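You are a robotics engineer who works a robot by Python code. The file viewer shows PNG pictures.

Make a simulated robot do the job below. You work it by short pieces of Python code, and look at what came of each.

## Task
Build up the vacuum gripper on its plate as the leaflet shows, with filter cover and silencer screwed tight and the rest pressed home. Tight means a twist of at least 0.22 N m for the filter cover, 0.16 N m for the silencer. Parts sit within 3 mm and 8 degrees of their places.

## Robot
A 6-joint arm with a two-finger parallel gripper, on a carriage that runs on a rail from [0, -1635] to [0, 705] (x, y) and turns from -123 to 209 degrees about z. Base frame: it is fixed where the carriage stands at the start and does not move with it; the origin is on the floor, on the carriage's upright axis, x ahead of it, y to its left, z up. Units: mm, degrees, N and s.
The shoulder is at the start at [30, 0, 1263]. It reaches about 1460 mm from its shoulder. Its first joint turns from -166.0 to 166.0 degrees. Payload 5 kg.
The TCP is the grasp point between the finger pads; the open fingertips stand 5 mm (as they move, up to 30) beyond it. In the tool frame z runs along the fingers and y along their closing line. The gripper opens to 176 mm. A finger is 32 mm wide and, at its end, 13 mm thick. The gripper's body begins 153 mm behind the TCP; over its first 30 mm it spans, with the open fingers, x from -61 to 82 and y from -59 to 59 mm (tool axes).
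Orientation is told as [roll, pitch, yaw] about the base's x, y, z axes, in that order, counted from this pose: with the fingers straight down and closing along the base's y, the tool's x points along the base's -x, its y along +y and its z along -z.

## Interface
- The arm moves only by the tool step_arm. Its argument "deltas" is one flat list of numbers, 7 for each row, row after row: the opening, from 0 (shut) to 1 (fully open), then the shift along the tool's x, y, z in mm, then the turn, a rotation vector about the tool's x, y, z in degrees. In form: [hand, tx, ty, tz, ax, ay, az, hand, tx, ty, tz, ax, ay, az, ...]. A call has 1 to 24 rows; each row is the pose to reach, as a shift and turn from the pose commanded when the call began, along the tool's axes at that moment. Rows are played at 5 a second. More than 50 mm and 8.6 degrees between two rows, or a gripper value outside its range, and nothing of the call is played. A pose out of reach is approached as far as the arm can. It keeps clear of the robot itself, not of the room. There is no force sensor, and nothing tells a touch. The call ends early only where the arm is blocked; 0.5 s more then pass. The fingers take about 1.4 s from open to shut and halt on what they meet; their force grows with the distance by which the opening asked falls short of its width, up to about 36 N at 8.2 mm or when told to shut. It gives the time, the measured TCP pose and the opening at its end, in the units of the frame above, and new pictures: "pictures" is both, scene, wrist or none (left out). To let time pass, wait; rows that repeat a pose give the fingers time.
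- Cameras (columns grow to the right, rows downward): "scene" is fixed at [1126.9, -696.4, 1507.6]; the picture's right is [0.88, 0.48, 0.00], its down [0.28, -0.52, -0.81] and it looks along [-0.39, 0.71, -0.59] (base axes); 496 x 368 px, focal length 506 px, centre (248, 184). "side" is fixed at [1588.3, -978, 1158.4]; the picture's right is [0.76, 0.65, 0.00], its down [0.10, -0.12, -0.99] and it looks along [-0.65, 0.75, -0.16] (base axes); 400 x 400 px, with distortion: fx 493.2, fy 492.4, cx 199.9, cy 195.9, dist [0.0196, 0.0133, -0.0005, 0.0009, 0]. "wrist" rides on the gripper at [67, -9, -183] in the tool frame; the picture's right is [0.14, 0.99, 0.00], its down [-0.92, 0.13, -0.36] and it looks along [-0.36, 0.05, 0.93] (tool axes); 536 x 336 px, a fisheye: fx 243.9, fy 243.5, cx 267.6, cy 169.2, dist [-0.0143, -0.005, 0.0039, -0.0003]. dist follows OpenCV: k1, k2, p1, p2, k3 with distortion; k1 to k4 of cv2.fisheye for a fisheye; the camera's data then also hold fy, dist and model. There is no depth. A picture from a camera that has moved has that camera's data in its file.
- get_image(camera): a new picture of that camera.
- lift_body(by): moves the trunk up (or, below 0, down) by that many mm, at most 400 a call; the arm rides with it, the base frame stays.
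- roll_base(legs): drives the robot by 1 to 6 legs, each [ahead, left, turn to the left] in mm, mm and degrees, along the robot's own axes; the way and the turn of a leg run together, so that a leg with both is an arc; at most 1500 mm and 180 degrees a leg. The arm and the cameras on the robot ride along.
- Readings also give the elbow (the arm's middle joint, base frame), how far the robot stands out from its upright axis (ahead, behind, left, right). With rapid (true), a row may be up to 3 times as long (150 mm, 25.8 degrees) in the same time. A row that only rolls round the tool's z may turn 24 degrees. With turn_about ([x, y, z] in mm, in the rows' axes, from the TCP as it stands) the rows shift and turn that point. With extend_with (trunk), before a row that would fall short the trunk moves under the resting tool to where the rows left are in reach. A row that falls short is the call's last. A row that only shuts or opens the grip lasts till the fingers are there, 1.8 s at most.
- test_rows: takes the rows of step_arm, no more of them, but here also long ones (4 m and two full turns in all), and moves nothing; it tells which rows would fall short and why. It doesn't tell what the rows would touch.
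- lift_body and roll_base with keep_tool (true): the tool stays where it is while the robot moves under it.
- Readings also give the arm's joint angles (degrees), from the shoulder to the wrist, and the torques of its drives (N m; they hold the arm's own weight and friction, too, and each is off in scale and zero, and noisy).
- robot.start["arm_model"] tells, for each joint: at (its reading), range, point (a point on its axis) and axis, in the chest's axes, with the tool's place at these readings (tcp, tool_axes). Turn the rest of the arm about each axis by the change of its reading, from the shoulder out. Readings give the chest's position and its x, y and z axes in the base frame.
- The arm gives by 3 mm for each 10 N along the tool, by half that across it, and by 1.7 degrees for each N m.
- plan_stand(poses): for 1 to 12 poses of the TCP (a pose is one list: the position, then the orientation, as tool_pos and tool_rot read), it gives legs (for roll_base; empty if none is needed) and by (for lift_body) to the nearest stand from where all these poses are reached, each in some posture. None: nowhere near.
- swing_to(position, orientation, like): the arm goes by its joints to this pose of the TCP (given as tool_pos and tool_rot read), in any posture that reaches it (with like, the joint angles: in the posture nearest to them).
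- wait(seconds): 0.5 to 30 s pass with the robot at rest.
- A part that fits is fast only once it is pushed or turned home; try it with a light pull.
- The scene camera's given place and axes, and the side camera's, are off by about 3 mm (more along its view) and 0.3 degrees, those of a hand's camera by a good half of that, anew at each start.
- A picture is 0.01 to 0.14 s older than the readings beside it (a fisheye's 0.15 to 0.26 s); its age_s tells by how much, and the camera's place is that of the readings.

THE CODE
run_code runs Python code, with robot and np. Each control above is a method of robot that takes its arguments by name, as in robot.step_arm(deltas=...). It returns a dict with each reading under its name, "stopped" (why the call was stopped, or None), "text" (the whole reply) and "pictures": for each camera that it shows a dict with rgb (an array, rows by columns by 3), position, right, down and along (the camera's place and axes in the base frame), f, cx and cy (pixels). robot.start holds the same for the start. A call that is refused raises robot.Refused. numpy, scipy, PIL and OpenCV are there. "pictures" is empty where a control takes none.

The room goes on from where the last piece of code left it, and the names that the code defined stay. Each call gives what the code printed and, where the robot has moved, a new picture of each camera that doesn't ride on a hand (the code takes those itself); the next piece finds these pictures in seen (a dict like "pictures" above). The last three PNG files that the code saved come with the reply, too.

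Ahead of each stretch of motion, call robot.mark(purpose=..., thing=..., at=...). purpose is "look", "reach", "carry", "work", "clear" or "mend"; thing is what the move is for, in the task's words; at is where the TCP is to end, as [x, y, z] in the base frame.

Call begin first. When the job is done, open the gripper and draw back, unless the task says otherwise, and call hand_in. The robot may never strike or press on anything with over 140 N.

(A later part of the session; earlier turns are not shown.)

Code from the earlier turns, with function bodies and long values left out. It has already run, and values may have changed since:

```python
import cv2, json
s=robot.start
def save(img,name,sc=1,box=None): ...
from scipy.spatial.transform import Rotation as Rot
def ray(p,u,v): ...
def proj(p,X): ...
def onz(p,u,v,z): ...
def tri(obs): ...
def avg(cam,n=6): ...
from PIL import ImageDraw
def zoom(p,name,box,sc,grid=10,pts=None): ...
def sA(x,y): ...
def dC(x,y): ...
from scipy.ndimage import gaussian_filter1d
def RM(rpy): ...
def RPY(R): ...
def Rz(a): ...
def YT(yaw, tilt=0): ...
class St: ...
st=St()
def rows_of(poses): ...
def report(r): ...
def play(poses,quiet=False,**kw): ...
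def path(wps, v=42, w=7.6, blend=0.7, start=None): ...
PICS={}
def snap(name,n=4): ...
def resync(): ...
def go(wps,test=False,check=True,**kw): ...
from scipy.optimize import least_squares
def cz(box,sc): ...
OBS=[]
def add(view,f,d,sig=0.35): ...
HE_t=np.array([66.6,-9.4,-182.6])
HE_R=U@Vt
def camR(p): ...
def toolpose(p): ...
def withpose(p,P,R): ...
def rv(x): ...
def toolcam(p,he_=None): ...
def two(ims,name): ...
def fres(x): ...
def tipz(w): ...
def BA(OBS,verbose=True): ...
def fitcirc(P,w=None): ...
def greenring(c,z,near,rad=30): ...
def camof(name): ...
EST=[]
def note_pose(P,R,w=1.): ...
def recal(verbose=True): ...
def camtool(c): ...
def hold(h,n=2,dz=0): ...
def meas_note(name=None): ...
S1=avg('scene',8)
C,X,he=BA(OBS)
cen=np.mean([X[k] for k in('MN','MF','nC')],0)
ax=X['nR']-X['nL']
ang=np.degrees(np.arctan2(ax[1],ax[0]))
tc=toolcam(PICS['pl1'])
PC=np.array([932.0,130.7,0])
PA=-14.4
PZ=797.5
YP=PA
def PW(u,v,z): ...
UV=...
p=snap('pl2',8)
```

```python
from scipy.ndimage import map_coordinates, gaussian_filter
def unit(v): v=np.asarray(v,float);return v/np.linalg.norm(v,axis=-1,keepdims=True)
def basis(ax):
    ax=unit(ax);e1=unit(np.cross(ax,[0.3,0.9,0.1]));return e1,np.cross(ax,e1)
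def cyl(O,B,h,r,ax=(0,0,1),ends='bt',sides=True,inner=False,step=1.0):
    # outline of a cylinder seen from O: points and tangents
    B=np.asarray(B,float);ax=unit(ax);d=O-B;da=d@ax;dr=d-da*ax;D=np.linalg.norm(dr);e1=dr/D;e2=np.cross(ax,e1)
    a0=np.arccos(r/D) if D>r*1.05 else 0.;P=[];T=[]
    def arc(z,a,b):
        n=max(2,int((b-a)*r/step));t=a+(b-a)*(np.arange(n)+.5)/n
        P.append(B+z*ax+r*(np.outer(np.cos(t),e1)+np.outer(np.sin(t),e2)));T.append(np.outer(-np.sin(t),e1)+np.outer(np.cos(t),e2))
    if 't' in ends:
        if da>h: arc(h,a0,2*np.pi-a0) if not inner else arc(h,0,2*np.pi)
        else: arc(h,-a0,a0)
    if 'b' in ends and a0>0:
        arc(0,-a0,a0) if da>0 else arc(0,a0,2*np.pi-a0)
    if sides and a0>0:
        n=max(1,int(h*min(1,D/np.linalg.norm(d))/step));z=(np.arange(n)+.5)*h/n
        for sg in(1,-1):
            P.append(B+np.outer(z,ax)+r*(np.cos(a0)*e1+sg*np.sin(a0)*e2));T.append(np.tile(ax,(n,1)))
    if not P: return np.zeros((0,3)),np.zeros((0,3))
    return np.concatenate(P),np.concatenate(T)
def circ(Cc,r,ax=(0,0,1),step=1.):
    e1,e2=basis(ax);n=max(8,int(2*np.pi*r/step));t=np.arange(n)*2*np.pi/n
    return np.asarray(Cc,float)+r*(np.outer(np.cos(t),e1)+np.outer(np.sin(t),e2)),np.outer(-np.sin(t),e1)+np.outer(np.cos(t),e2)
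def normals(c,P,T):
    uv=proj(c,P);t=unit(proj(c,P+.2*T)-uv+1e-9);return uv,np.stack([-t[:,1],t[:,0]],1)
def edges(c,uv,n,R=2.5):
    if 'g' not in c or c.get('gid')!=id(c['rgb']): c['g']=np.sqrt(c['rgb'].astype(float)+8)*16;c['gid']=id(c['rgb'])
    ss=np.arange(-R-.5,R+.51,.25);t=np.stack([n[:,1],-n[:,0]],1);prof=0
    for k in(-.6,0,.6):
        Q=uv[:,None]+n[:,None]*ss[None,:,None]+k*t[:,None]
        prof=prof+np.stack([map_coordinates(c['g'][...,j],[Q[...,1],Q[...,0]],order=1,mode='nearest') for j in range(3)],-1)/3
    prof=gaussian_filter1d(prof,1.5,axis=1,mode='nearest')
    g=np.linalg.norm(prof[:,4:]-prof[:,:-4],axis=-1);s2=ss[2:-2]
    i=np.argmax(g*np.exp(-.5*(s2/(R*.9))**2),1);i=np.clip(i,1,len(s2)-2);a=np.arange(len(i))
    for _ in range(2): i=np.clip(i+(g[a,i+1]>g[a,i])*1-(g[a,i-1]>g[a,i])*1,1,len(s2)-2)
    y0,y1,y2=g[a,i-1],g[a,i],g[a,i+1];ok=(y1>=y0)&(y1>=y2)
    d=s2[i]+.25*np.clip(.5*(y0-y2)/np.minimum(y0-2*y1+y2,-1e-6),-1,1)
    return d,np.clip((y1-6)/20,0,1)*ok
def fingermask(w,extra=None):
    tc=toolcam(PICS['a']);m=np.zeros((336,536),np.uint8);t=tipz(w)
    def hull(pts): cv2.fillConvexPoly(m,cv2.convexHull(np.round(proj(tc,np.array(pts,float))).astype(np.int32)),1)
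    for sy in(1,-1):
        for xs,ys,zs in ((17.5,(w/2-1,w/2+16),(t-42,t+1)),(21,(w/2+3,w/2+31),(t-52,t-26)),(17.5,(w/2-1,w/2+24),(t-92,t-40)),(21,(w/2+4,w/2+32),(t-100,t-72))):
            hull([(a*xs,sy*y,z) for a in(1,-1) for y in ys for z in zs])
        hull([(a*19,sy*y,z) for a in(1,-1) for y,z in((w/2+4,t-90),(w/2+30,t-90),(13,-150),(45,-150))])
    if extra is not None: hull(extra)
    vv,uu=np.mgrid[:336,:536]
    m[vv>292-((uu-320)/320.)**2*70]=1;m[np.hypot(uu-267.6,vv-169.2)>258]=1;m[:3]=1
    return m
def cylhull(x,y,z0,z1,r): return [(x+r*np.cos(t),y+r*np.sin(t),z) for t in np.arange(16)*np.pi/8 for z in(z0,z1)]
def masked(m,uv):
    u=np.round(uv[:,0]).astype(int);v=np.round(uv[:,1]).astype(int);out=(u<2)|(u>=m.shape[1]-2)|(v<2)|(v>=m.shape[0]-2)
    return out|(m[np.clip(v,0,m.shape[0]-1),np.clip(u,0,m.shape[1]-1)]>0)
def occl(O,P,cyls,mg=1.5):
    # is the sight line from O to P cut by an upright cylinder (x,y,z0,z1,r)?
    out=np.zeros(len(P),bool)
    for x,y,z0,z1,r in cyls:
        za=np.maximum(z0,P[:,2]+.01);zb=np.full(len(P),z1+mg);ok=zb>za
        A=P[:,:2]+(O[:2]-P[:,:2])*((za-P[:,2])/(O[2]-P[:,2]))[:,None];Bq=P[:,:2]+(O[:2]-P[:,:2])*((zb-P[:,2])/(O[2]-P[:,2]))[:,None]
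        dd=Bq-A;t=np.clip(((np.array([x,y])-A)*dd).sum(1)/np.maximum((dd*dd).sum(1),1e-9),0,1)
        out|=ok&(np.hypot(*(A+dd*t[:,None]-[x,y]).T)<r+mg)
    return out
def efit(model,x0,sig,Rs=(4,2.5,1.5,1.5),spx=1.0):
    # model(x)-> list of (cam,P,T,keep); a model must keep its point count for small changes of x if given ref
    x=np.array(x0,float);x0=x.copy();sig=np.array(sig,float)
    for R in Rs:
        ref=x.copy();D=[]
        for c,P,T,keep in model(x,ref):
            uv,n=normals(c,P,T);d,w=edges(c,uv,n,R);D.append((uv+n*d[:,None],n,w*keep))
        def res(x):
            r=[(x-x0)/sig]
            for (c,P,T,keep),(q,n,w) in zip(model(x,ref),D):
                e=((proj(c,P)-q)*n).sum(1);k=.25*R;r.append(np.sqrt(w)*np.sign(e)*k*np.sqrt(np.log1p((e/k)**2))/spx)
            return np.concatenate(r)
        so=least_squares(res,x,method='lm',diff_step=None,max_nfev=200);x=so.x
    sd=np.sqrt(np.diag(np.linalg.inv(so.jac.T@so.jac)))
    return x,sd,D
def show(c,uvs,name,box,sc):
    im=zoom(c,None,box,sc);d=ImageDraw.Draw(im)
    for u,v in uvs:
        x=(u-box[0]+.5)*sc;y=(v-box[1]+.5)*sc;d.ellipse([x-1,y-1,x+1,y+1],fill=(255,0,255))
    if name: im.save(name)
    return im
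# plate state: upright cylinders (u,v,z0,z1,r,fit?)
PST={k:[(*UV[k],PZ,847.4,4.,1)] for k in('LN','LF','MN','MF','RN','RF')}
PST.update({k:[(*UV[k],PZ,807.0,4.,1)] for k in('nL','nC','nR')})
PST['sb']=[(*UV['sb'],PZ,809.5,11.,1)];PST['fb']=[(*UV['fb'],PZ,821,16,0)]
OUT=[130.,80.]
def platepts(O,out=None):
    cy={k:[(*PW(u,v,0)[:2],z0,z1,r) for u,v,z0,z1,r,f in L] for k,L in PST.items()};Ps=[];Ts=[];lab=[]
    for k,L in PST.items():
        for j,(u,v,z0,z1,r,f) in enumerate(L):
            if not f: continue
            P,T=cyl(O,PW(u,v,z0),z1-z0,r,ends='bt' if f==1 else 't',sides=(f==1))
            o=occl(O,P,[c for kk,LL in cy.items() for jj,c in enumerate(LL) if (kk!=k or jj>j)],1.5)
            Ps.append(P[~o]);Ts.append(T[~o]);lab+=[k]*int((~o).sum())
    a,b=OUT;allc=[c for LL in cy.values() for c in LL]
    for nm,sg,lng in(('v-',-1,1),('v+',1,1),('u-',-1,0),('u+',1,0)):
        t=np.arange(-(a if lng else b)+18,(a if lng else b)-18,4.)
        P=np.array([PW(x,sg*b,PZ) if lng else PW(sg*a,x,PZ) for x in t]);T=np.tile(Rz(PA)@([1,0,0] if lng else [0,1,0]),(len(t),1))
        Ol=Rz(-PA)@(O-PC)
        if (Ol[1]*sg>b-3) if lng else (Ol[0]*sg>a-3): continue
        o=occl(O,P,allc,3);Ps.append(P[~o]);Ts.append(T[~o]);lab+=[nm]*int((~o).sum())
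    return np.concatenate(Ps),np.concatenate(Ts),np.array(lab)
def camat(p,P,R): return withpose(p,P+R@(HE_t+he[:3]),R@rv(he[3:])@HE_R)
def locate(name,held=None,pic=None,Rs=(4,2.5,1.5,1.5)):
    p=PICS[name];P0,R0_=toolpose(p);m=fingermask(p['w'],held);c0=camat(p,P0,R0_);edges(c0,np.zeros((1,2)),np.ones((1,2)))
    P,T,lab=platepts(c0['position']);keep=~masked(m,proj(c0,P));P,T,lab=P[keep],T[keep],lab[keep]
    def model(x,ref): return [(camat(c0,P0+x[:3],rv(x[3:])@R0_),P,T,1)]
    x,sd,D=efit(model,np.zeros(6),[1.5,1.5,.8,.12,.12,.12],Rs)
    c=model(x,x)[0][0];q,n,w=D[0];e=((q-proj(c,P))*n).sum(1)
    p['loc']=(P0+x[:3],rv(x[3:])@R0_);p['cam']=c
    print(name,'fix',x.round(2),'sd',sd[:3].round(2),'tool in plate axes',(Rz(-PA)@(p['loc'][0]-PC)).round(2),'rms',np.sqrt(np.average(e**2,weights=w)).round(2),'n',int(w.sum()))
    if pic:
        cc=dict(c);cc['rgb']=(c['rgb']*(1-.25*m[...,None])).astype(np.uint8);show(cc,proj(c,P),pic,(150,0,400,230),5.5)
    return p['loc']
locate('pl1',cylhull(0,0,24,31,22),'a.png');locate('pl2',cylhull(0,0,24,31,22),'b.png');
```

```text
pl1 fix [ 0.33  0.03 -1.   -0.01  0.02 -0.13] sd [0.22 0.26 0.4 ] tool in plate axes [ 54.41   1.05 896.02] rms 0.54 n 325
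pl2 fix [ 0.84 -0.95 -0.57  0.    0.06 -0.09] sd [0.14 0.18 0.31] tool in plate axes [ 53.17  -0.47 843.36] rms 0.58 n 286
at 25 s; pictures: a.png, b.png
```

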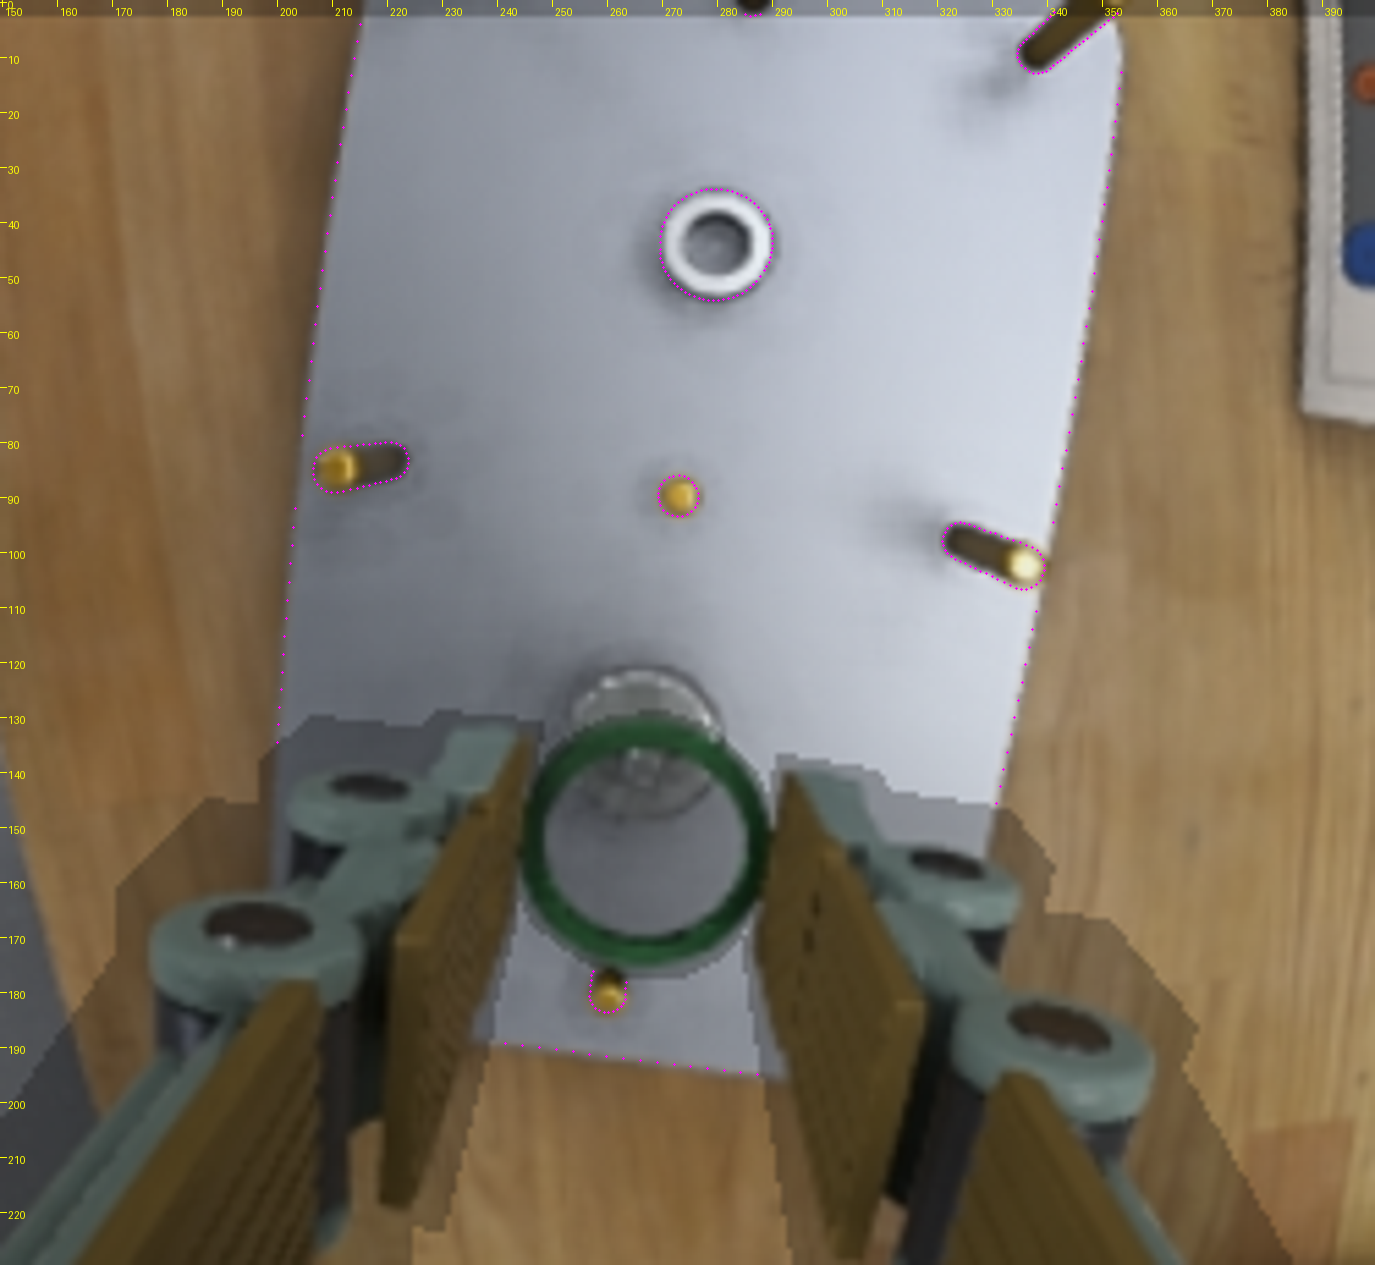

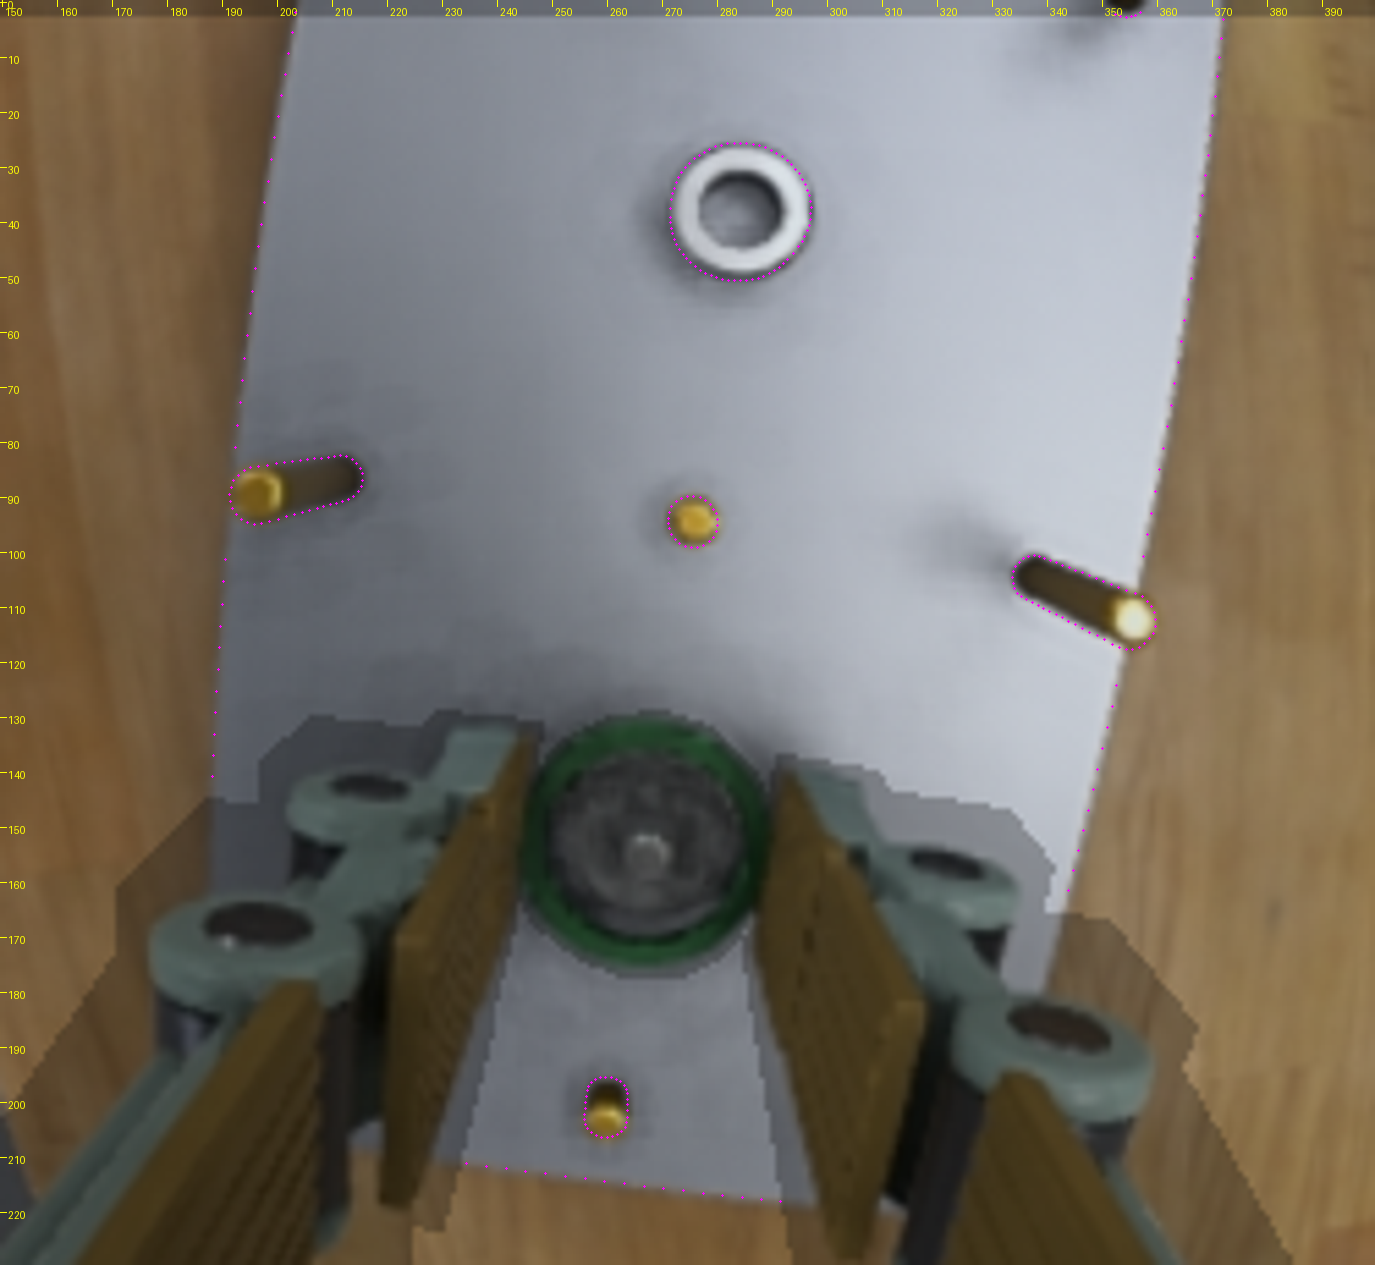

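```python
def refine_plate(names,helds):
    base=[]
    for n,hd in zip(names,helds):
        p=PICS[n];P0,R0_=toolpose(p);c0=camat(p,*p['loc']);edges(c0,np.zeros((1,2)),np.ones((1,2)));m=fingermask(p['w'],hd);O=c0['position'];items=[]
        allc={k:[(*PW(u,v,0)[:2],z0,z1,r) for u,v,z0,z1,r,f in L] for k,L in PST.items()}
        for k,L in PST.items():
            u,v,z0,z1,r,f=L[0]
            if not f: continue
            P,T=cyl(O,PW(u,v,z0),z1-z0,r);keep=~masked(m,proj(c0,P))
            Q=(P-PW(u,v,z0))@Rz(PA);items.append((k,Q[keep,:2]/r,Q[keep,2]/(z1-z0),T[keep]))
        P,T,lab=platepts(O);keep=~masked(m,proj(c0,P))
        for nm in('v-','v+','u-','u+'):
            k=keep&(lab==nm)
            if k.any(): items.append((nm,(P[k]-PC)@Rz(PA),None,T[k]))
        base.append((c0,P0,R0_,items))
    nm=['cx','cy','ang','pz','U','V','sb','hp','hn','hs','rp','rn','rs','a','b']
    x0=[PC[0],PC[1],PA,PZ,110,60.3,52.8,49.5,9.5,12,3.8,3.8,11,130,80]
    sg=[2,2,.3,3,1,1,1,2,2,2,.5,.5,1,.2,.2]
    def model(x,ref):
        d=dict(zip(nm,x));out=[];Q=Rz(d['ang']);c=np.array([d['cx'],d['cy'],d['pz']])
        for i,(c0,P0,R0_,items) in enumerate(base):
            y=x[15+6*i:21+6*i];Ps=[];Ts=[]
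            for k,A,H,T in items:
                if H is None:
                    L=A.copy();L[:,2]=0
                    if k[0]=='v':L[:,1]=np.sign(L[:,1])*d['b']
                    else:L[:,0]=np.sign(L[:,0])*d['a']
                else:
                    u,v=np.sign(UV[k]);r,h=(d['rs'],d['hs']) if k=='sb' else (d['rn'],d['hn']) if k[0]=='n' else (d['rp'],d['hp'])
                    L=np.c_[A*r+[u*(d['sb'] if k=='sb' else d['U']),v*d['V']],H*h]
                Ps.append(L@Q.T+c);Ts.append(T)
            out.append((camat(c0,P0+y[:3],rv(y[3:])@R0_),np.concatenate(Ps),np.concatenate(Ts),1))
        return out
    x,sd,D=efit(model,x0+[0]*6*len(names),sg+[.6,.6,.6,.1,.1,.1]*len(names),(3,2,1.5,1.2))
    print({k:(round(a,2),round(b,2)) for k,a,b in zip(nm,x.tolist(),sd.tolist())});print(x[15:].reshape(-1,6).round(2))
    return dict(zip(nm,x))
locate('a')
d=refine_plate(['pl1','pl2','a'],[cylhull(0,0,24,31,22)]*2+[None])
```

```text
a fix [-1.19  0.02 -0.36 -0.01  0.09  0.05] sd [0.57 0.59 0.65] tool in plate axes [-151.81 -206.4  1029.27] rms 0.38 n 563
{'cx': (931.74, 0.4), 'cy': (130.95, 0.39), 'ang': (-14.24, 0.07), 'pz': (798.87, 0.59), 'U': (110.5, 0.27), 'V': (60.34, 0.17), 'sb': (53.11, 0.26), 'hp': (49.26, 0.75), 'hn': (9.62, 0.98), 'hs': (10.1, 1.53), 'rp': (3.56, 0.08), 'rn': (3.73, 0.16), 'rs': (10.11, 0.15), 'a': (130.03, 0.18), 'b': (79.88, 0.14)}
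[[-0.03  0.22 -0.12  0.03 -0.   -0.01]
 [ 0.66 -0.7   0.24  0.01  0.02  0.01]
 [-0.61  0.46 -0.17  0.03  0.07  0.08]]
at 25 s; pictures: none, as the robot has not moved
```

```python
PC=np.array([931.75,130.95,0]);PA=-14.25;PZ=799.0;YP=PA
UV=dict(LN=(-110.2,-60.2),LF=(-110.2,60.2),MN=(0,-60.2),MF=(0,60.2),RN=(110.2,-60.2),RF=(110.2,60.2),nL=(-110.2,0),nC=(0,0),nR=(110.2,0),sb=(-53,0),fb=(53,0))
PST={k:[(*UV[k],PZ,PZ+49.3,3.6,1)] for k in('LN','LF','MN','MF','RN','RF')}
PST.update({k:[(*UV[k],PZ,PZ+9.7,3.7,1)] for k in('nL','nC','nR')})
PST['sb']=[(*UV['sb'],PZ,PZ+10.3,10.1,1)];PST['fb']=[(*UV['fb'],PZ,822,16,0)]
P,R=locate('pl2',cylhull(0,0,24,31,22))
print('pin seen at',Rz(-PA)@(onz(PICS['pl2']['cam'],*cz((190,20),7)(542,948),822)-PC))
def tilt(R): return Rot.from_matrix(R@YT(YP).T).as_rotvec(degrees=True).round(2)
print(tilt(R),tilt(st.R))
err=PW(53,0,0)-(P+R@[0,0,28]);err[2]=0;print(err)
robot.mark(purpose='work',thing='O-ring',at=list(PW(53,0,829)))
p0=st.p+err
go([([p0[0],p0[1],842],None,None),([p0[0],p0[1],828.5],None,None)],v=5,blend=.4)
p=snap('pl3',6);locate('pl3',cylhull(0,0,24,31,22))
zoom(p,'a.png',(220,110,320,200),10)
```

```text
pl2 fix [ 0.77 -0.8   0.42  0.05  0.06 -0.  ] sd [0.13 0.16 0.29] tool in plate axes [ 53.36  -0.67 844.36] rms 0.35 n 279
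pin seen at [ 53.01237449  -0.47202667 822.        ]
[-0.12 -0.1  -0.1 ] [ 0.   -0.   -0.15]
[-0.23428388  0.79320295  0.        ]
t 26.1 pos [981.4 118.8 828.3] d [-1.5  0.4 -0.2] drot [-0.15 -0.17  0.1 ] w 41.3 stop None 
  q [18.0, 57.5, 0.0, 62.5, -0.1, 59.9, -4.0] tq [-2.27, -69.88, 0.87, -16.93, -0.41, 0.11, 0.53] chest 1049.1
pl3 fix [ 1.11 -0.01 -0.18  0.03  0.07  0.01] sd [0.11 0.14 0.26] tool in plate axes [ 51.89   0.6  829.47] rms 0.36 n 278
at 26 s; pictures: scene, side, a.png
```

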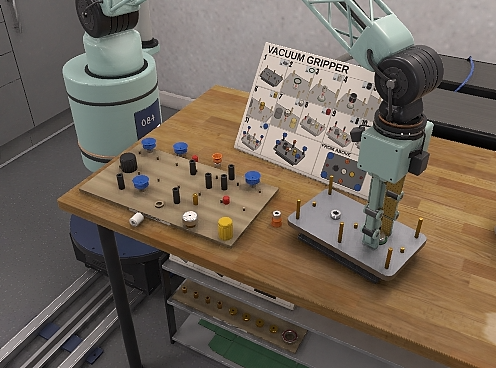

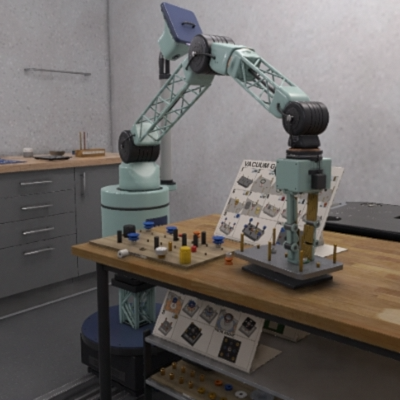

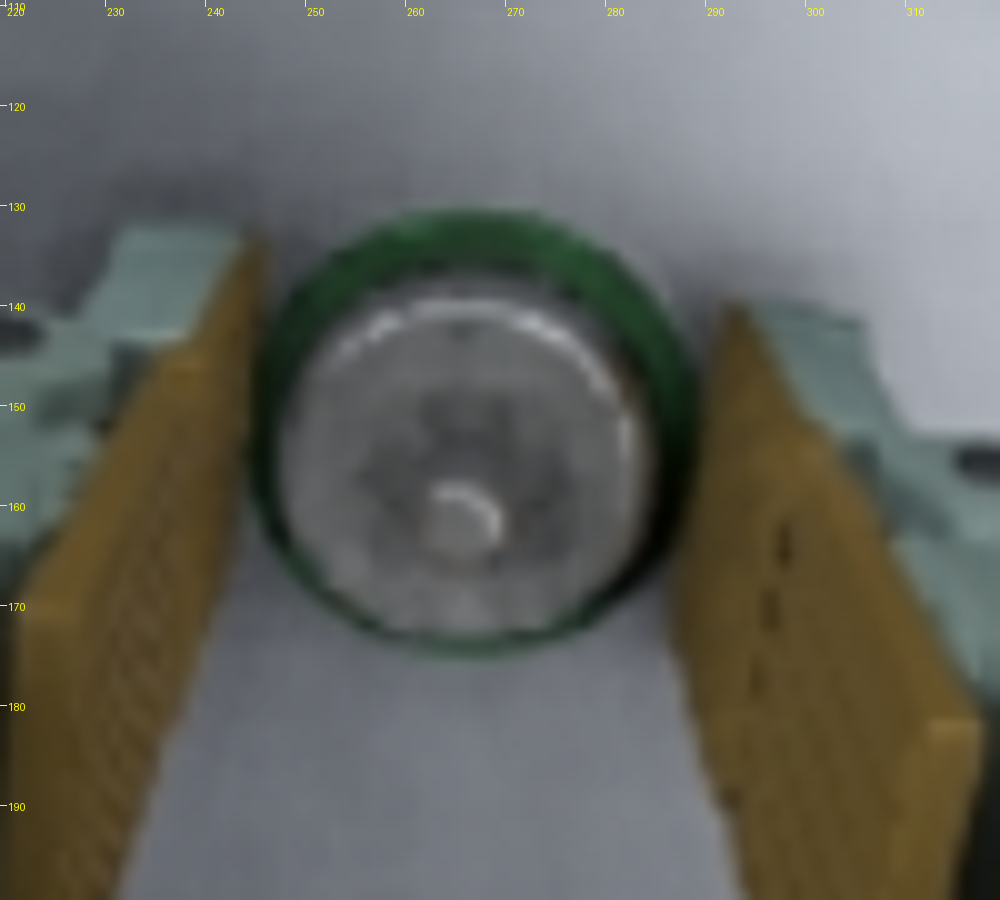

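```python
p0=st.p+np.array([0.6,-0.4,-2.0])
play([(p0,st.R,st.h)]*2)
robot.mark(purpose='clear',thing='O-ring',at=list(p0+[0,0,70]))
R=st.R.copy();p1=p0+[0,0,3]
ps=[(p0+[0,0,1.5],R,44/176),(p1,R,50/176),(p1+[0,0,1],R,52/176)]
ps+=path([(p1+[0,0,35],R,52/176),(p1+[-20,-5,75],YT(-25),48/176)],v=30,start=ps[-1],blend=.5)
play(ps)
p=snap('pl4',6);locate('pl4');note_pose(*p['loc'],3);recal()
zoom(p,'a.png',(220,100,320,200),8)
def fitcyl_h(cams,x0,sig,pic=None):
    for c in cams: edges(c,np.zeros((1,2)),np.ones((1,2)))
    def geo(x): ax=np.array([np.cos(np.radians(x[3])),np.sin(np.radians(x[3])),0]);return x[:3]-ax*x[4]/2,ax
    cache={}
    def model(x,ref):
        key=tuple(ref)
        if key not in cache:
            B,ax=geo(ref);cache[key]=[]
            for c in cams:
                P,T=cyl(c['position'],B,ref[4],ref[5],ax);Q=P-ref[:3];a=Q@ax;cache[key].append((a/ref[4],(Q-np.outer(a,ax))/ref[5],T))
        B,ax=geo(x);return [(c,x[:3]+np.outer(a*x[4],ax)+rad*x[5],T,1) for c,(a,rad,T) in zip(cams,cache[key])]
    x,sd,D=efit(model,x0,sig,(4,3,2,1.5));print(x.round(2),sd.round(2))
    if pic:
        ims=[]
        for c,P,T,_ in model(x,x):
            u,v=proj(c,x[:3]).astype(int);ims.append(show(c,proj(c,P),None,(u-20,v-20,u+20,v+20),9))
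        two(ims,pic)
    return x
fx=fitcyl_h([C['ring1'],C['ring2'],C['scene'],C['side']],[466,-35,760,90,28,11],[5,5,5,10,3,2],'b.png')
```

```text
t 26.6 pos [981.5 118.7 828.3] d [-2.   0.7  1.8] drot [-0.12 -0.07 -0.  ] w 41.3 stop None 
  q [18.0, 57.6, 0.0, 62.3, -0.1, 60.1, -4.0] tq [-0.37, -68.19, 1.79, -18.35, -0.83, -0.26, 0.46] chest 1049.1
t 28.7 pos [963.7 112.1 902.8] d [ 0.2 -0.9 -1.7] drot [ 0.18 -0.08 -0.  ] w 48.6 stop None 
  q [18.8, 52.9, 0.0, 63.4, 0.2, 63.7, 5.8] tq [-1.09, -73.14, 1.21, -19.82, -0.4, 0.13, 0.29] chest 1049.0
pl4 fix [-0.11  0.37  0.07  0.02  0.01 -0.03] sd [0.21 0.22 0.36] tool in plate axes [ 35.38  -9.94 903.05] rms 0.35 n 423
recal [-0.08 -0.06 -0.78  0.02  0.02 -0.  ]
[468.78 -36.57 761.14  92.03  25.89  10.83] [0.18 0.13 0.28 1.04 0.26 0.13]
at 29 s; pictures: scene, side, a.png, b.png
```

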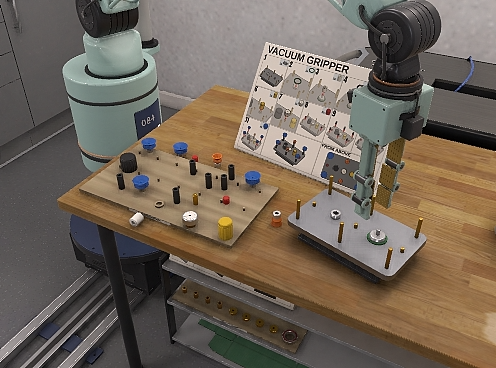

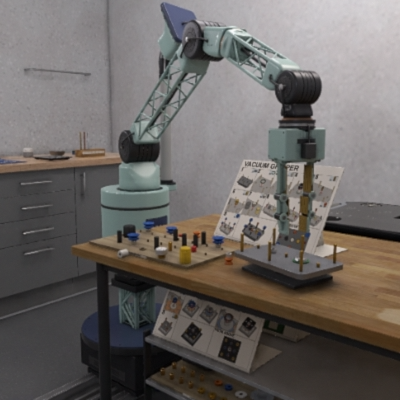

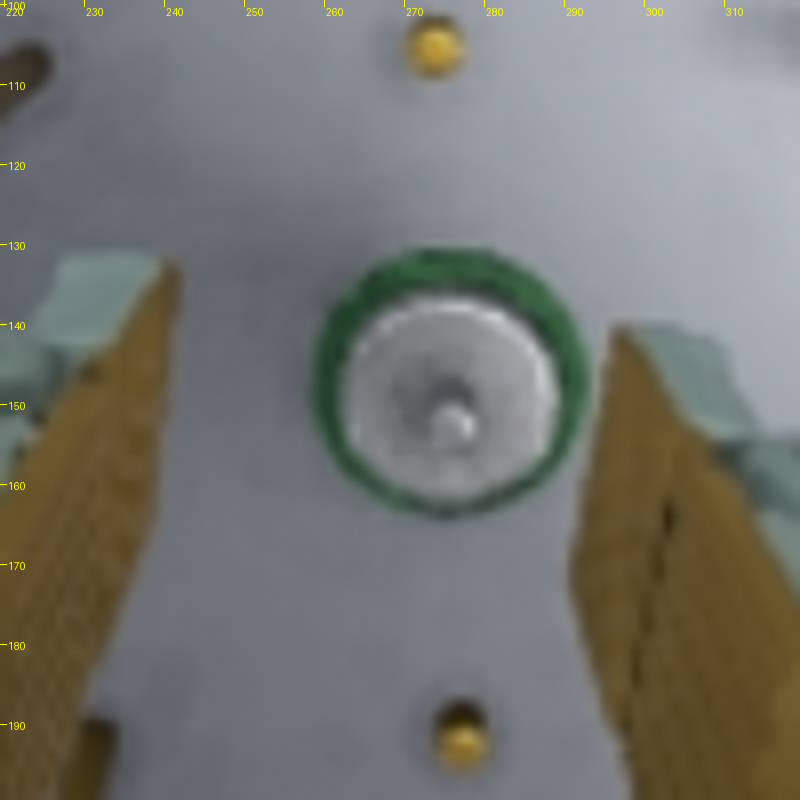

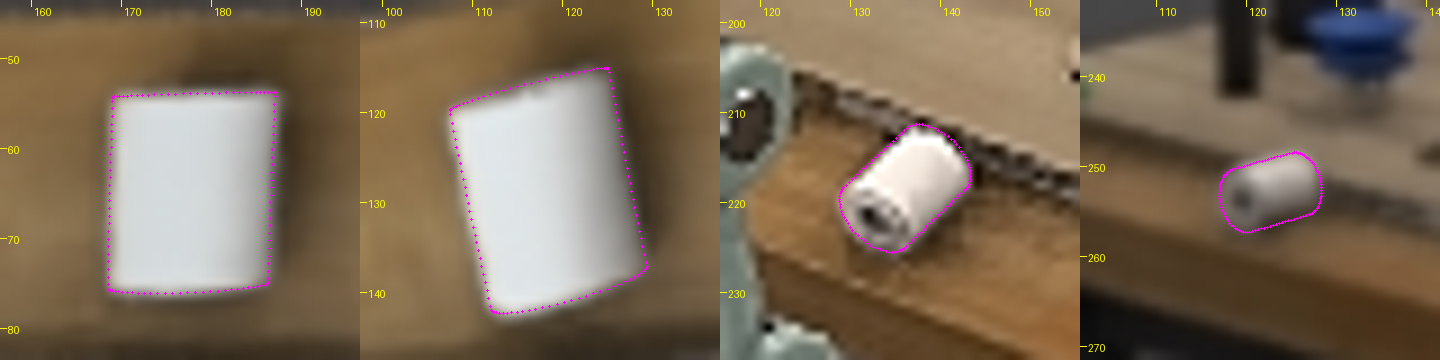

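```python
FC=np.array([468.8,-36.6,761.0]);hd=92.0
a_=-np.array([np.cos(np.radians(hd)),np.sin(np.radians(hd)),0]);Rg=YT(hd-180,45)
tipm=FC+0.7*a_+[0,0,2.3];G=tipm-30*Rg[:,2];print(G,Rg[:,2],Rg[:,0])
robot.mark(purpose='reach',thing='filter',at=list(G))
pre=G+[0,18,34]
go([((600,30,895),YT(-75,35),44/176),(pre,Rg,40/176)])
p=snap('f1',6);meas_note('f1');recal()
save(p['rgb'],'a.png',3)
```

```text
[468.08409952 -16.09929265 784.51320344] [ 0.02467767 -0.70667603 -0.70710678] [-0.02467767  0.70667603 -0.70710678]
Traceback (most recent call last):
  File "code28", line 7, in <module>
    go([((600,30,895),YT(-75,35),44/176),(pre,Rg,40/176)])
    ~~^^^^^^^^^^^^^^^^^^^^^^^^^^^^^^^^^^^^^^^^^^^^^^^^^^^^
  File "code11", line 12, in go
    if 'every row is in reach' not in t: raise Exception(t)
                                         ^^^^^^^^^^^^^^^^^^
Exception: would fall short: row 14, 15 (row 14: joint 6 at its end (1 is at the shoulder); short by 32.0 mm and 3.0 degrees; another posture of the arm reaches the last pose; with extend_with the robot looks for a place from which the rows are in reach)
at 29 s; pictures: scene, side
```

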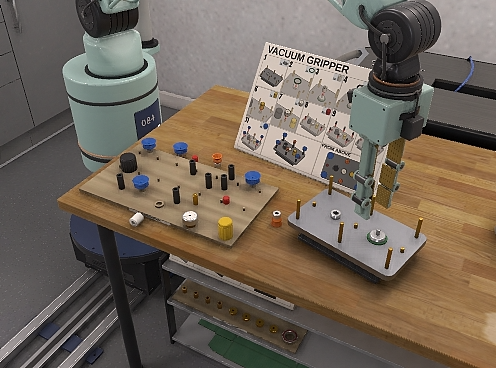

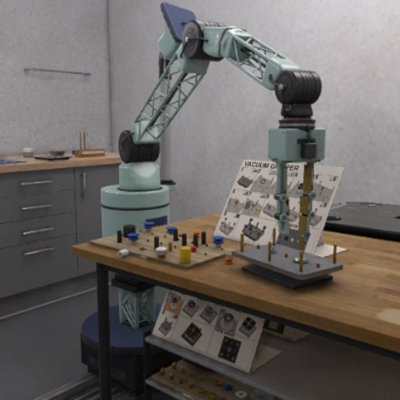

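```python
AM=s['arm_model']
def FK(q):
    R=np.eye(3);t=np.zeros(3);pts=[]
    for i in range(7):
        if i==2: continue
        a=np.array(AM['axis'][i]);pt=np.array(AM['point'][i]);Q=Rot.from_rotvec(unit(a)*np.radians(q[i]-AM['at'][i])).as_matrix()
        pts.append(R@pt+t);t=t+R@(pt-Q@pt);R=R@Q
    return R@np.array(AM['tcp'])+t,R@np.array(AM['tool_axes']).T,pts
def IK(P,R,q0=None,chest=None,hdg=-0.35):
    ch=np.array(st.last['chest position'] if chest is None else chest);q0=np.array(st.last['joint angles'] if q0 is None else q0,float)
    Pl=Rz(-hdg)@(np.asarray(P)-ch);Rl_=Rz(-hdg)@R
    def res(q):
        p,r,_=FK(q);return np.r_[p-Pl,5*Rot.from_matrix(r@Rl_.T).as_rotvec(degrees=True),1e-3*(q-q0)]
    so=least_squares(res,q0,method='lm');return so.x,np.linalg.norm(so.fun[:6])
def trace(ps,every=1,q0=None,chest=None):
    q=q0
    for i,(P,R,h) in enumerate(ps):
        q,e=IK(P,R,q,chest)
        if i%every==0 or i==len(ps)-1: print(i,np.round(P),np.delete(q,2).round(0),round(e,1))
    return q
print(IK(st.p,st.R))
q=trace(path([((600,30,895),YT(-75,35),44/176),(pre,Rg,40/176),(G,Rg,.2)]),2)
```

```text
(array([18.74185194, 52.84129704,  0.        , 63.54583519,  0.00984913, 63.64322016,  5.90450074]), np.float64(1.0495273656552153e-07))
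0 [959. 112. 904.] [19. 52. 65. -0. 62.  7.] 0.0
2 [888.  96. 902.] [20. 44. 83. -6. 46. 19.] 0.0
4 [808.  78. 900.] [ 21.  38. 100. -18.  32.  39.] 0.0
6 [727.  59. 898.] [ 21.  33. 113. -45.  23.  75.] 0.0
8 [647.  41. 896.] [ 22.  30. 124. -80.  23. 121.] 0.0
10 [570.  24. 877.] [  23.   31.  134. -104.   31.  154.] 0.0
12 [500.   9. 837.] [  24.   36.  140. -115.   41.  175.] 0.0
14 [468. -14. 789.] [  26.   43.  142. -122.   47.  186.] 0.0
15 [468. -16. 785.] [  26.   43.  142. -123.   48.  186.] 0.0
at 29 s; pictures: none, as the robot has not moved
```

```python
def FKw(q,chest=None,hdg=-0.35):
    ch=np.array(st.last['chest position'] if chest is None else chest);p,R,pts=FK(q);Q=Rz(hdg);return Q@p+ch,Q@R,[Q@a+ch for a in pts]
def jtrace(qa,qb,n=8):
    for t in np.linspace(0,1,n+1):
        q=np.array(qa)+(np.array(qb)-qa)*t;P,R,pts=FKw(q)
        low=min(((P+R@v) for v in ([16,30,30],[-16,30,30],[16,-30,30],[-16,-30,30],[90,59,-153],[90,-59,-153],[-61,59,-153],[-61,-59,-153])),key=lambda a:a[2])
        print(round(t,2),P.round(),'low',low.round(),'wrist',pts[4].round())
pre=G+[0,18,42]
qpre,e=IK(pre,Rg,[25,37,0,141,57,-45,3]);print(qpre.round(1),e)
jtrace(st.last['joint angles'],qpre)
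Rp=YT(YP-90,-45);Tp=PW(53,0,PZ+10+12.7)+[0,0,-0.7]-2.3*0;Gp=Tp-30*Rp[:,2]
qp,e=IK(Gp+[0,0,70],Rp,[30,50,0,70,50,60,40]);print(qp.round(1),e,Rp.round(2))
qu,e=IK(G+[0,10,90],Rg,qpre);jtrace(qu,qp)
```

```text
[ 24.5  38.    0.  143.   62.2 -45.5   1.3] 2.8994085560277596e-06
0.0 [964. 113. 904.] low [966.  79. 874.] wrist [ 964.  112. 1237.]
0.12 [966. 135. 864.] low [941. 120. 830.] wrist [ 922.  114. 1194.]
0.25 [956. 146. 834.] low [934. 134. 796.] wrist [ 873.  120. 1155.]
0.38 [931. 140. 809.] low [911. 132. 770.] wrist [ 816.  130. 1122.]
0.5 [886. 120. 790.] low [867. 113. 749.] wrist [ 753.  144. 1094.]
0.62 [816.  89. 777.] low [797.  83. 736.] wrist [ 684.  162. 1074.]
0.75 [721.  55. 775.] low [700.  47. 735.] wrist [ 612.  184. 1062.]
0.88 [602.  23. 789.] low [578.  14. 752.] wrist [ 537.  209. 1057.]
1.0 [468.   2. 827.] low [438.  -9. 794.] wrist [ 460.  237. 1062.]
[32.2 64.1  0.  49.3 42.3 85.6 61. ] 2.57232269716914e-05 [[ 0.17  0.97  0.17]
 [ 0.69 -0.25  0.69]
 [ 0.71  0.   -0.71]]
0.0 [468.  -6. 875.] low [438. -17. 842.] wrist [ 460.  229. 1110.]
0.12 [600.   1. 823.] low [578.  -1. 783.] wrist [ 543.  180. 1098.]
0.25 [723.  16. 796.] low [708.  24. 754.] wrist [ 620.  130. 1092.]
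0.38 [830.  37. 791.] low [820.  54. 751.] wrist [ 691.   81. 1091.]
0.5 [913.  59. 803.] low [898.  54. 761.] wrist [ 755.   33. 1095.]
0.62 [969.  79. 826.] low [955.  83. 783.] wrist [ 810.  -13. 1103.]
0.75 [997.  94. 853.] low [980. 104. 812.] wrist [ 856.  -56. 1115.]
0.88 [999. 100. 883.] low [978. 115. 846.] wrist [ 893.  -96. 1130.]
1.0 [978.  97. 912.] low [951. 114. 880.] wrist [ 920. -131. 1148.]
at 29 s; pictures: none, as the robot has not moved
```

```python
def wpath(tcps,qend,h1,n,q0=None,ease=True,f4=None):
    # TCP along a rounded polyline; wrist joints run evenly to qend
    q0=IK(st.p,st.R)[0] if q0 is None else np.array(q0);pts=np.array([st.p]+[np.array(t,float) for t in tcps])
    L=np.r_[0,np.cumsum(np.linalg.norm(np.diff(pts,axis=0),axis=1))];ss=np.linspace(0,1,401)
    D=np.stack([np.interp(ss*L[-1],L,pts[:,k]) for k in range(3)],1)
    E=np.concatenate([2*D[0]-D[:0:-1],D,2*D[-1]-D[-2::-1]]);D=gaussian_filter1d(E,12,axis=0)[400:801]
    t=np.linspace(0,1,2001);vel=np.minimum(1,np.minimum(t,1-t)*n/2.);S=np.cumsum(vel);S/=S[-1]
    out=[];q=q0.copy()
    for i in range(1,n+1):
        u=np.interp(i/n,t,S);P=np.array([np.interp(u,ss,D[:,k]) for k in range(3)])
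        w=q0+(np.array(qend)-q0)*u
        if f4: w[4]=q0[4]+(qend[4]-q0[4])*f4(u);w[6]=q0[6]+(qend[6]-q0[6])*f4(u)
        def mk(x): return np.array([x[0],x[1],0,x[2],w[4],w[5],w[6]])
        x=least_squares(lambda x:FKw(mk(x))[0]-P,[q[0],q[1],q[3]],method='lm').x;q=mk(x);Pq,R,_=FKw(q);U,_,Vt=np.linalg.svd(R)
        out.append((P,U@Vt,st.h+(h1-st.h)*u))
    return out
def steps(ps):
    Ps=[st.p]+[p[0] for p in ps];Rs=[st.R]+[p[1] for p in ps]
    return max(np.linalg.norm(a-b) for a,b in zip(Ps,Ps[1:])),max(np.degrees(Rot.from_matrix(a@b.T).magnitude()) for a,b in zip(Rs,Rs[1:]))
ps=wpath([(560,20,890),pre],qpre,40/176,15,f4=lambda u:np.clip((u-.55)/.45,0,1)**1.3)
ps[-1]=(pre,Rg,40/176)
print(steps(ps));trace(ps);print(robot.test_rows(deltas=rows_of(ps))['text'])
```

```text
(np.float64(40.567863014424226), np.float64(10.505819194619304))
0 [953. 111. 903.] [19. 52. 66.  0. 62.  6.] 0.0
1 [924. 104. 902.] [20. 48. 74.  0. 55.  6.] 0.0
2 [884.  95. 901.] [21. 44. 83.  0. 47.  6.] 0.0
3 [845.  86. 900.] [23. 41. 92.  0. 38.  6.] 0.0
4 [805.  76. 898.] [ 25.  37. 100.   0.  30.   6.] 0.0
5 [766.  67. 897.] [ 26.  34. 108.   0.  22.   6.] 0.0
6 [726.  58. 896.] [ 28.  32. 115.   0.  13.   6.] 0.0
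7 [687.  49. 894.] [ 30.  30. 122.   0.   5.   6.] 0.0
8 [647.  40. 893.] [ 32.  28. 128.   5.  -4.   6.] 0.0
9 [608.  31. 892.] [ 33.  27. 134.  14. -12.   5.] 0.0
10 [569.  22. 889.] [ 33.  27. 139.  24. -20.   4.] 0.0
11 [534.  15. 872.] [ 31.  29. 142.  36. -29.   3.] 0.0
12 [501.   8. 849.] [ 28.  33. 143.  49. -37.   2.] 0.0
13 [476.   4. 832.] [ 25.  37. 143.  59. -43.   2.] 0.0
14 [468.   2. 827.] [ 24.  38. 143.  62. -45.   1.] 0.0
every row is in reach
at 29 s; pictures: scene, side
```

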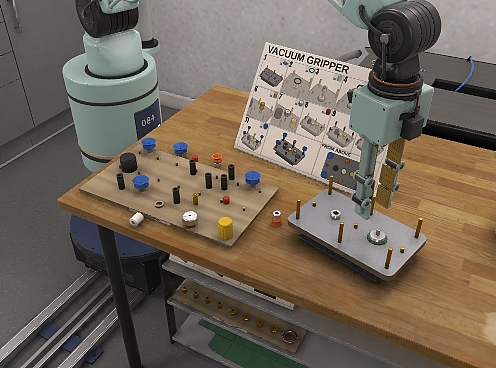

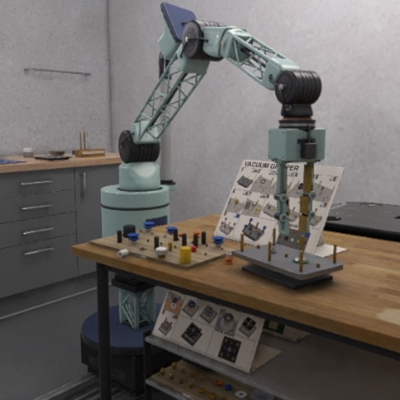

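```python
def run(ps,quiet=False):
    a,b=steps(ps)
    assert a<50 and b<8.6,(a,b)
    k=max(1,int(np.ceil(len(ps)/24)));t=robot.test_rows(deltas=rows_of(ps[::-1][::k][::-1]))['text']
    assert 'every row is in reach' in t,t
    r=play(ps,quiet)
    if 'out of reach' in r['text']: print('SHORT',r['text'][:600])
    return r
ps=wpath([(560,20,890),pre],qpre,40/176,19,f4=lambda u:np.clip((u-.55)/.45,0,1)**1.3)
ps[-1]=(pre,Rg,40/176)
run(ps)
p=snap('f1',6);meas_note('f1');recal()
save(p['rgb'],'a.png',3)
```

```text
t 33.2 pos [466.2   1.9 827.5] d [-1.9 -0.   1. ] drot [0.09 0.29 0.12] w 40.8 stop None 
  q [24.5, 37.7, 0.0, 143.0, 62.5, -45.2, 0.6] tq [-1.3, -43.27, 1.06, -3.4, -0.27, -2.14, 0.37] chest 1049.0
recal [-0.49  0.09  0.39  0.02  0.05 -0.  ]
at 33 s; pictures: scene, side, a.png
```

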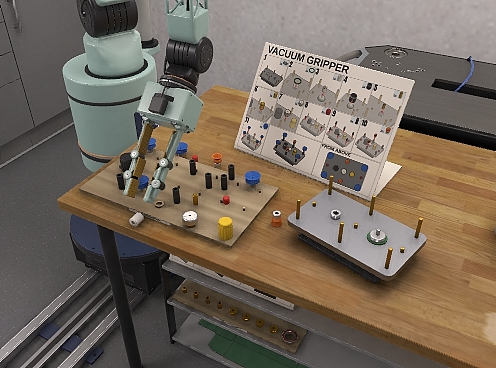

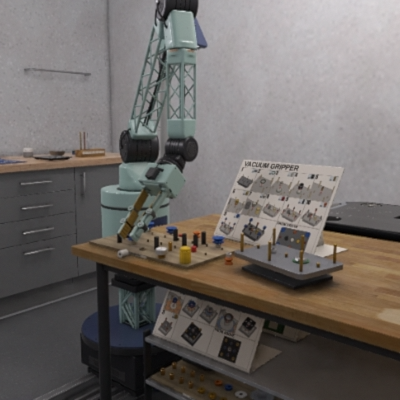

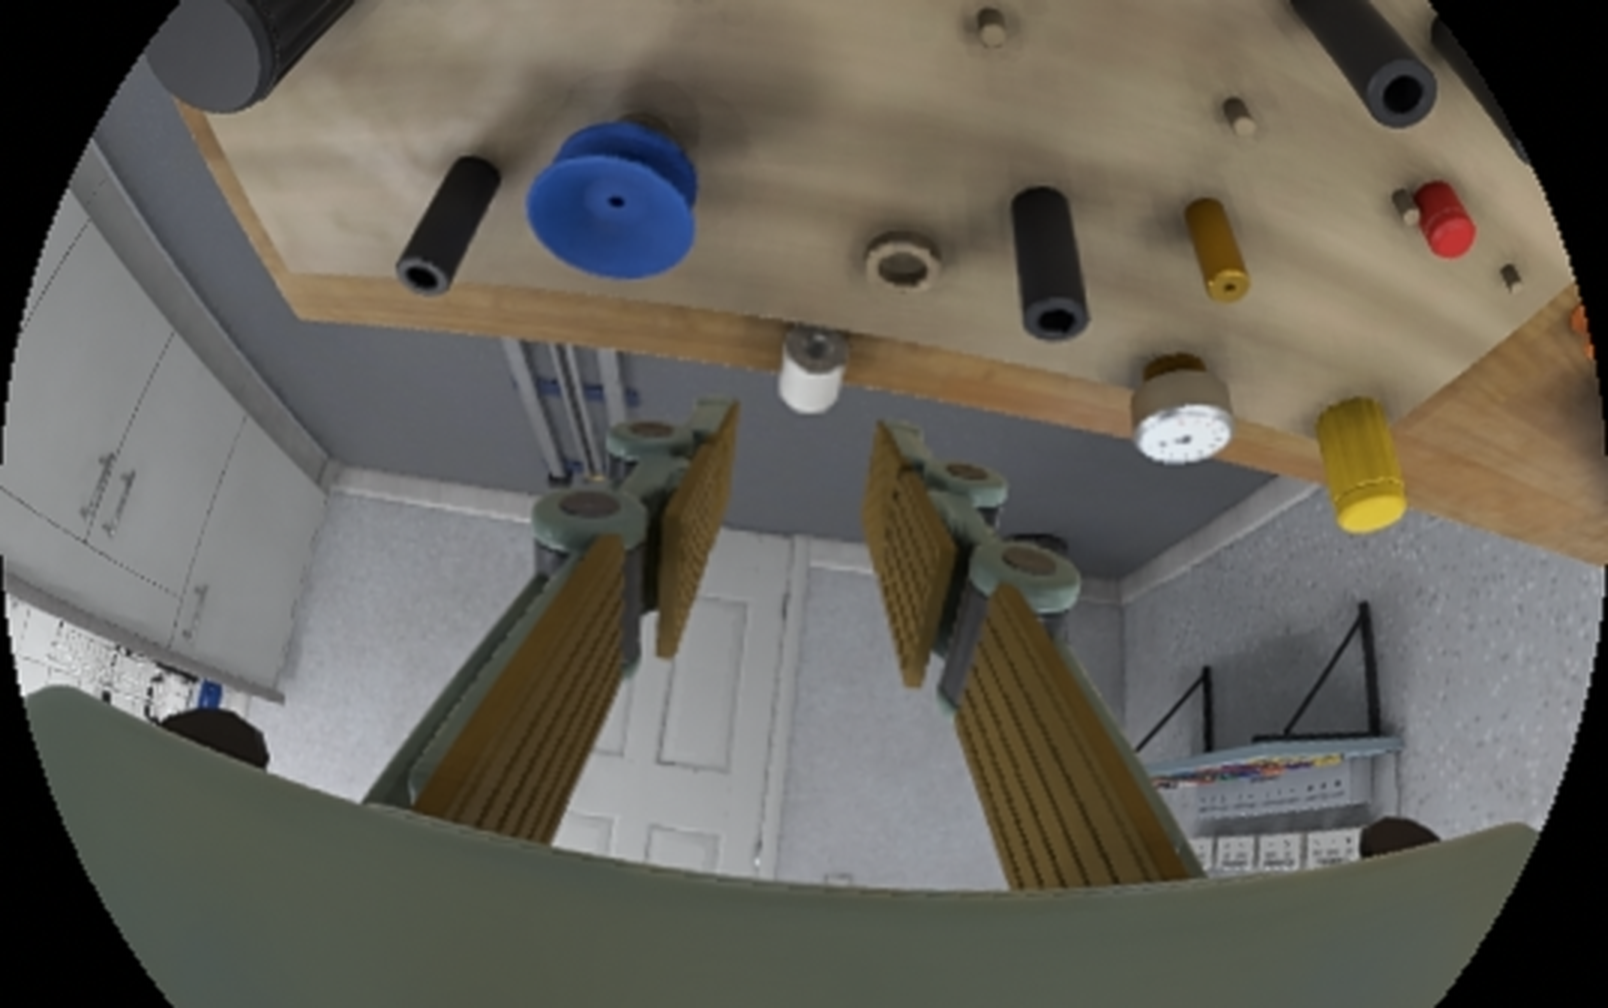

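```python
add('f1',cz((0,0),3),dict(sp1=(424,274),sp2=(1056,317),noz=(1229,286),b3=(616,201),gauge=(1184,440),yel=(1371,515),red1=(1452,237),sp3=(1402,92),wash=(902,267),tNL=(290,274)),0.45)
add('scene',cz((70,130),9),dict(b3=(637,471)),0.4)
add('pl2',cz((190,20),7),dict(sb=(664,128),nC=(603,522),MN=(48,488),MF=(1163,648),MNb=(156,467),MFb=(1038,593),pin=(542,948)),0.25)
he_old=he.copy()
C,X,he_new=BA(OBS)
fx=fitcyl_h([C['ring1'],C['ring2'],C['scene'],C['f1']],fx,[5,5,5,10,3,2],'b.png')
print(camtool(C['f1'])[0],st.p)
zoom(seen['side'],'c.png',(90,150,220,280),8)
```

```text
HE [ 0.47  0.82  0.21  0.03 -0.25 -0.04  0.1  -0.96 -1.02  0.13] sd [0.41 0.35 0.57 0.08 0.09 0.06 0.15 0.78 1.03 0.24]
a [ 0.12  1.17  0.    0.05 -0.05 -0.01] rms 0.34
f1 [ 0.15 -0.25 -0.09  0.01 -0.01  0.02] rms 0.23
leaf [-0.72 -0.68 -0.35 -0.02  0.07 -0.02] rms 0.25
pl1 [ 0.06  0.18 -0.16  0.02  0.01 -0.04] rms 0.13
pl2 [ 0.67 -0.54 -0.12 -0.02 -0.    0.03] rms 0.08
ring1 [ 0.16  0.    0.5   0.03 -0.09  0.14] rms 0.16
ring2 [-0.43  0.45  0.22 -0.   -0.03 -0.  ] rms 0.38
scene [-2.34 -1.77  2.08 -0.17  0.18 -0.23] rms 0.22
side [-0.75 -0.65 -1.   -0.02  0.3  -0.18] rms 0.22
LF [840.6 217.4 847. ]; LN [810.9  99.7 846.8]; MF [946.7 190.4 846.9]; MFb [946.8 190.2 796. ]; MN [917.   72.4 847. ]; MNb [916.9  72.5 796.6]; RF [1053.8  162.   845.7]; RN [1023.9   44.8  846.8]; b1 [317.  212.2 786.7]; b2 [395.2 248.6 774. ]; b3 [410.4  57.5 785.3]; b4 [642.7 204.5 785.4]; cover [322.8 119.1 797.8]; gauge [589.6   5.7 787.8]; nC [931.7 131.2 806.2]; nL [824.9 158.6 806.2]; nR [1038.9  103.7  806.2]; noz [558.   75.5 788.3]; o2 [509.9 254.2 775.2]; oinv [753.6 114.9 779.3]; pin [983.2 117.7 820.7]; red1 [619.9 114.1 775.4]; red2 [444.9 243.5 763.2]; ring [304.8  -8.6 764.7]; sb [881.3 144.  808.5]; sp1 [360.8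  41.9 800.5]; sp2 [514.7  59.7 800. ]; sp3 [549.8 147.8 800.2]; sp4 [586.9 160.6 800. ]; sp5 [580.7 206.7 799.6]; sp6 [482.3 178.8 799.6]; tFR [704.2 231.4 755.4]; tNL [265.2 -10.7 761.2]; tNR [704.4  -9.8 759.2]; wash [484.8  29.4 765.8]; yel [678.9  11.3 802.6]; 
[468.54 -36.17 760.44  91.15  25.74  10.83] [0.13 0.13 0.22 0.8  0.27 0.11]
[466.22639994   1.1796772  826.85071281] [467.59226103   1.99252554 826.90573909]
at 33 s; pictures: b.png, c.png
```

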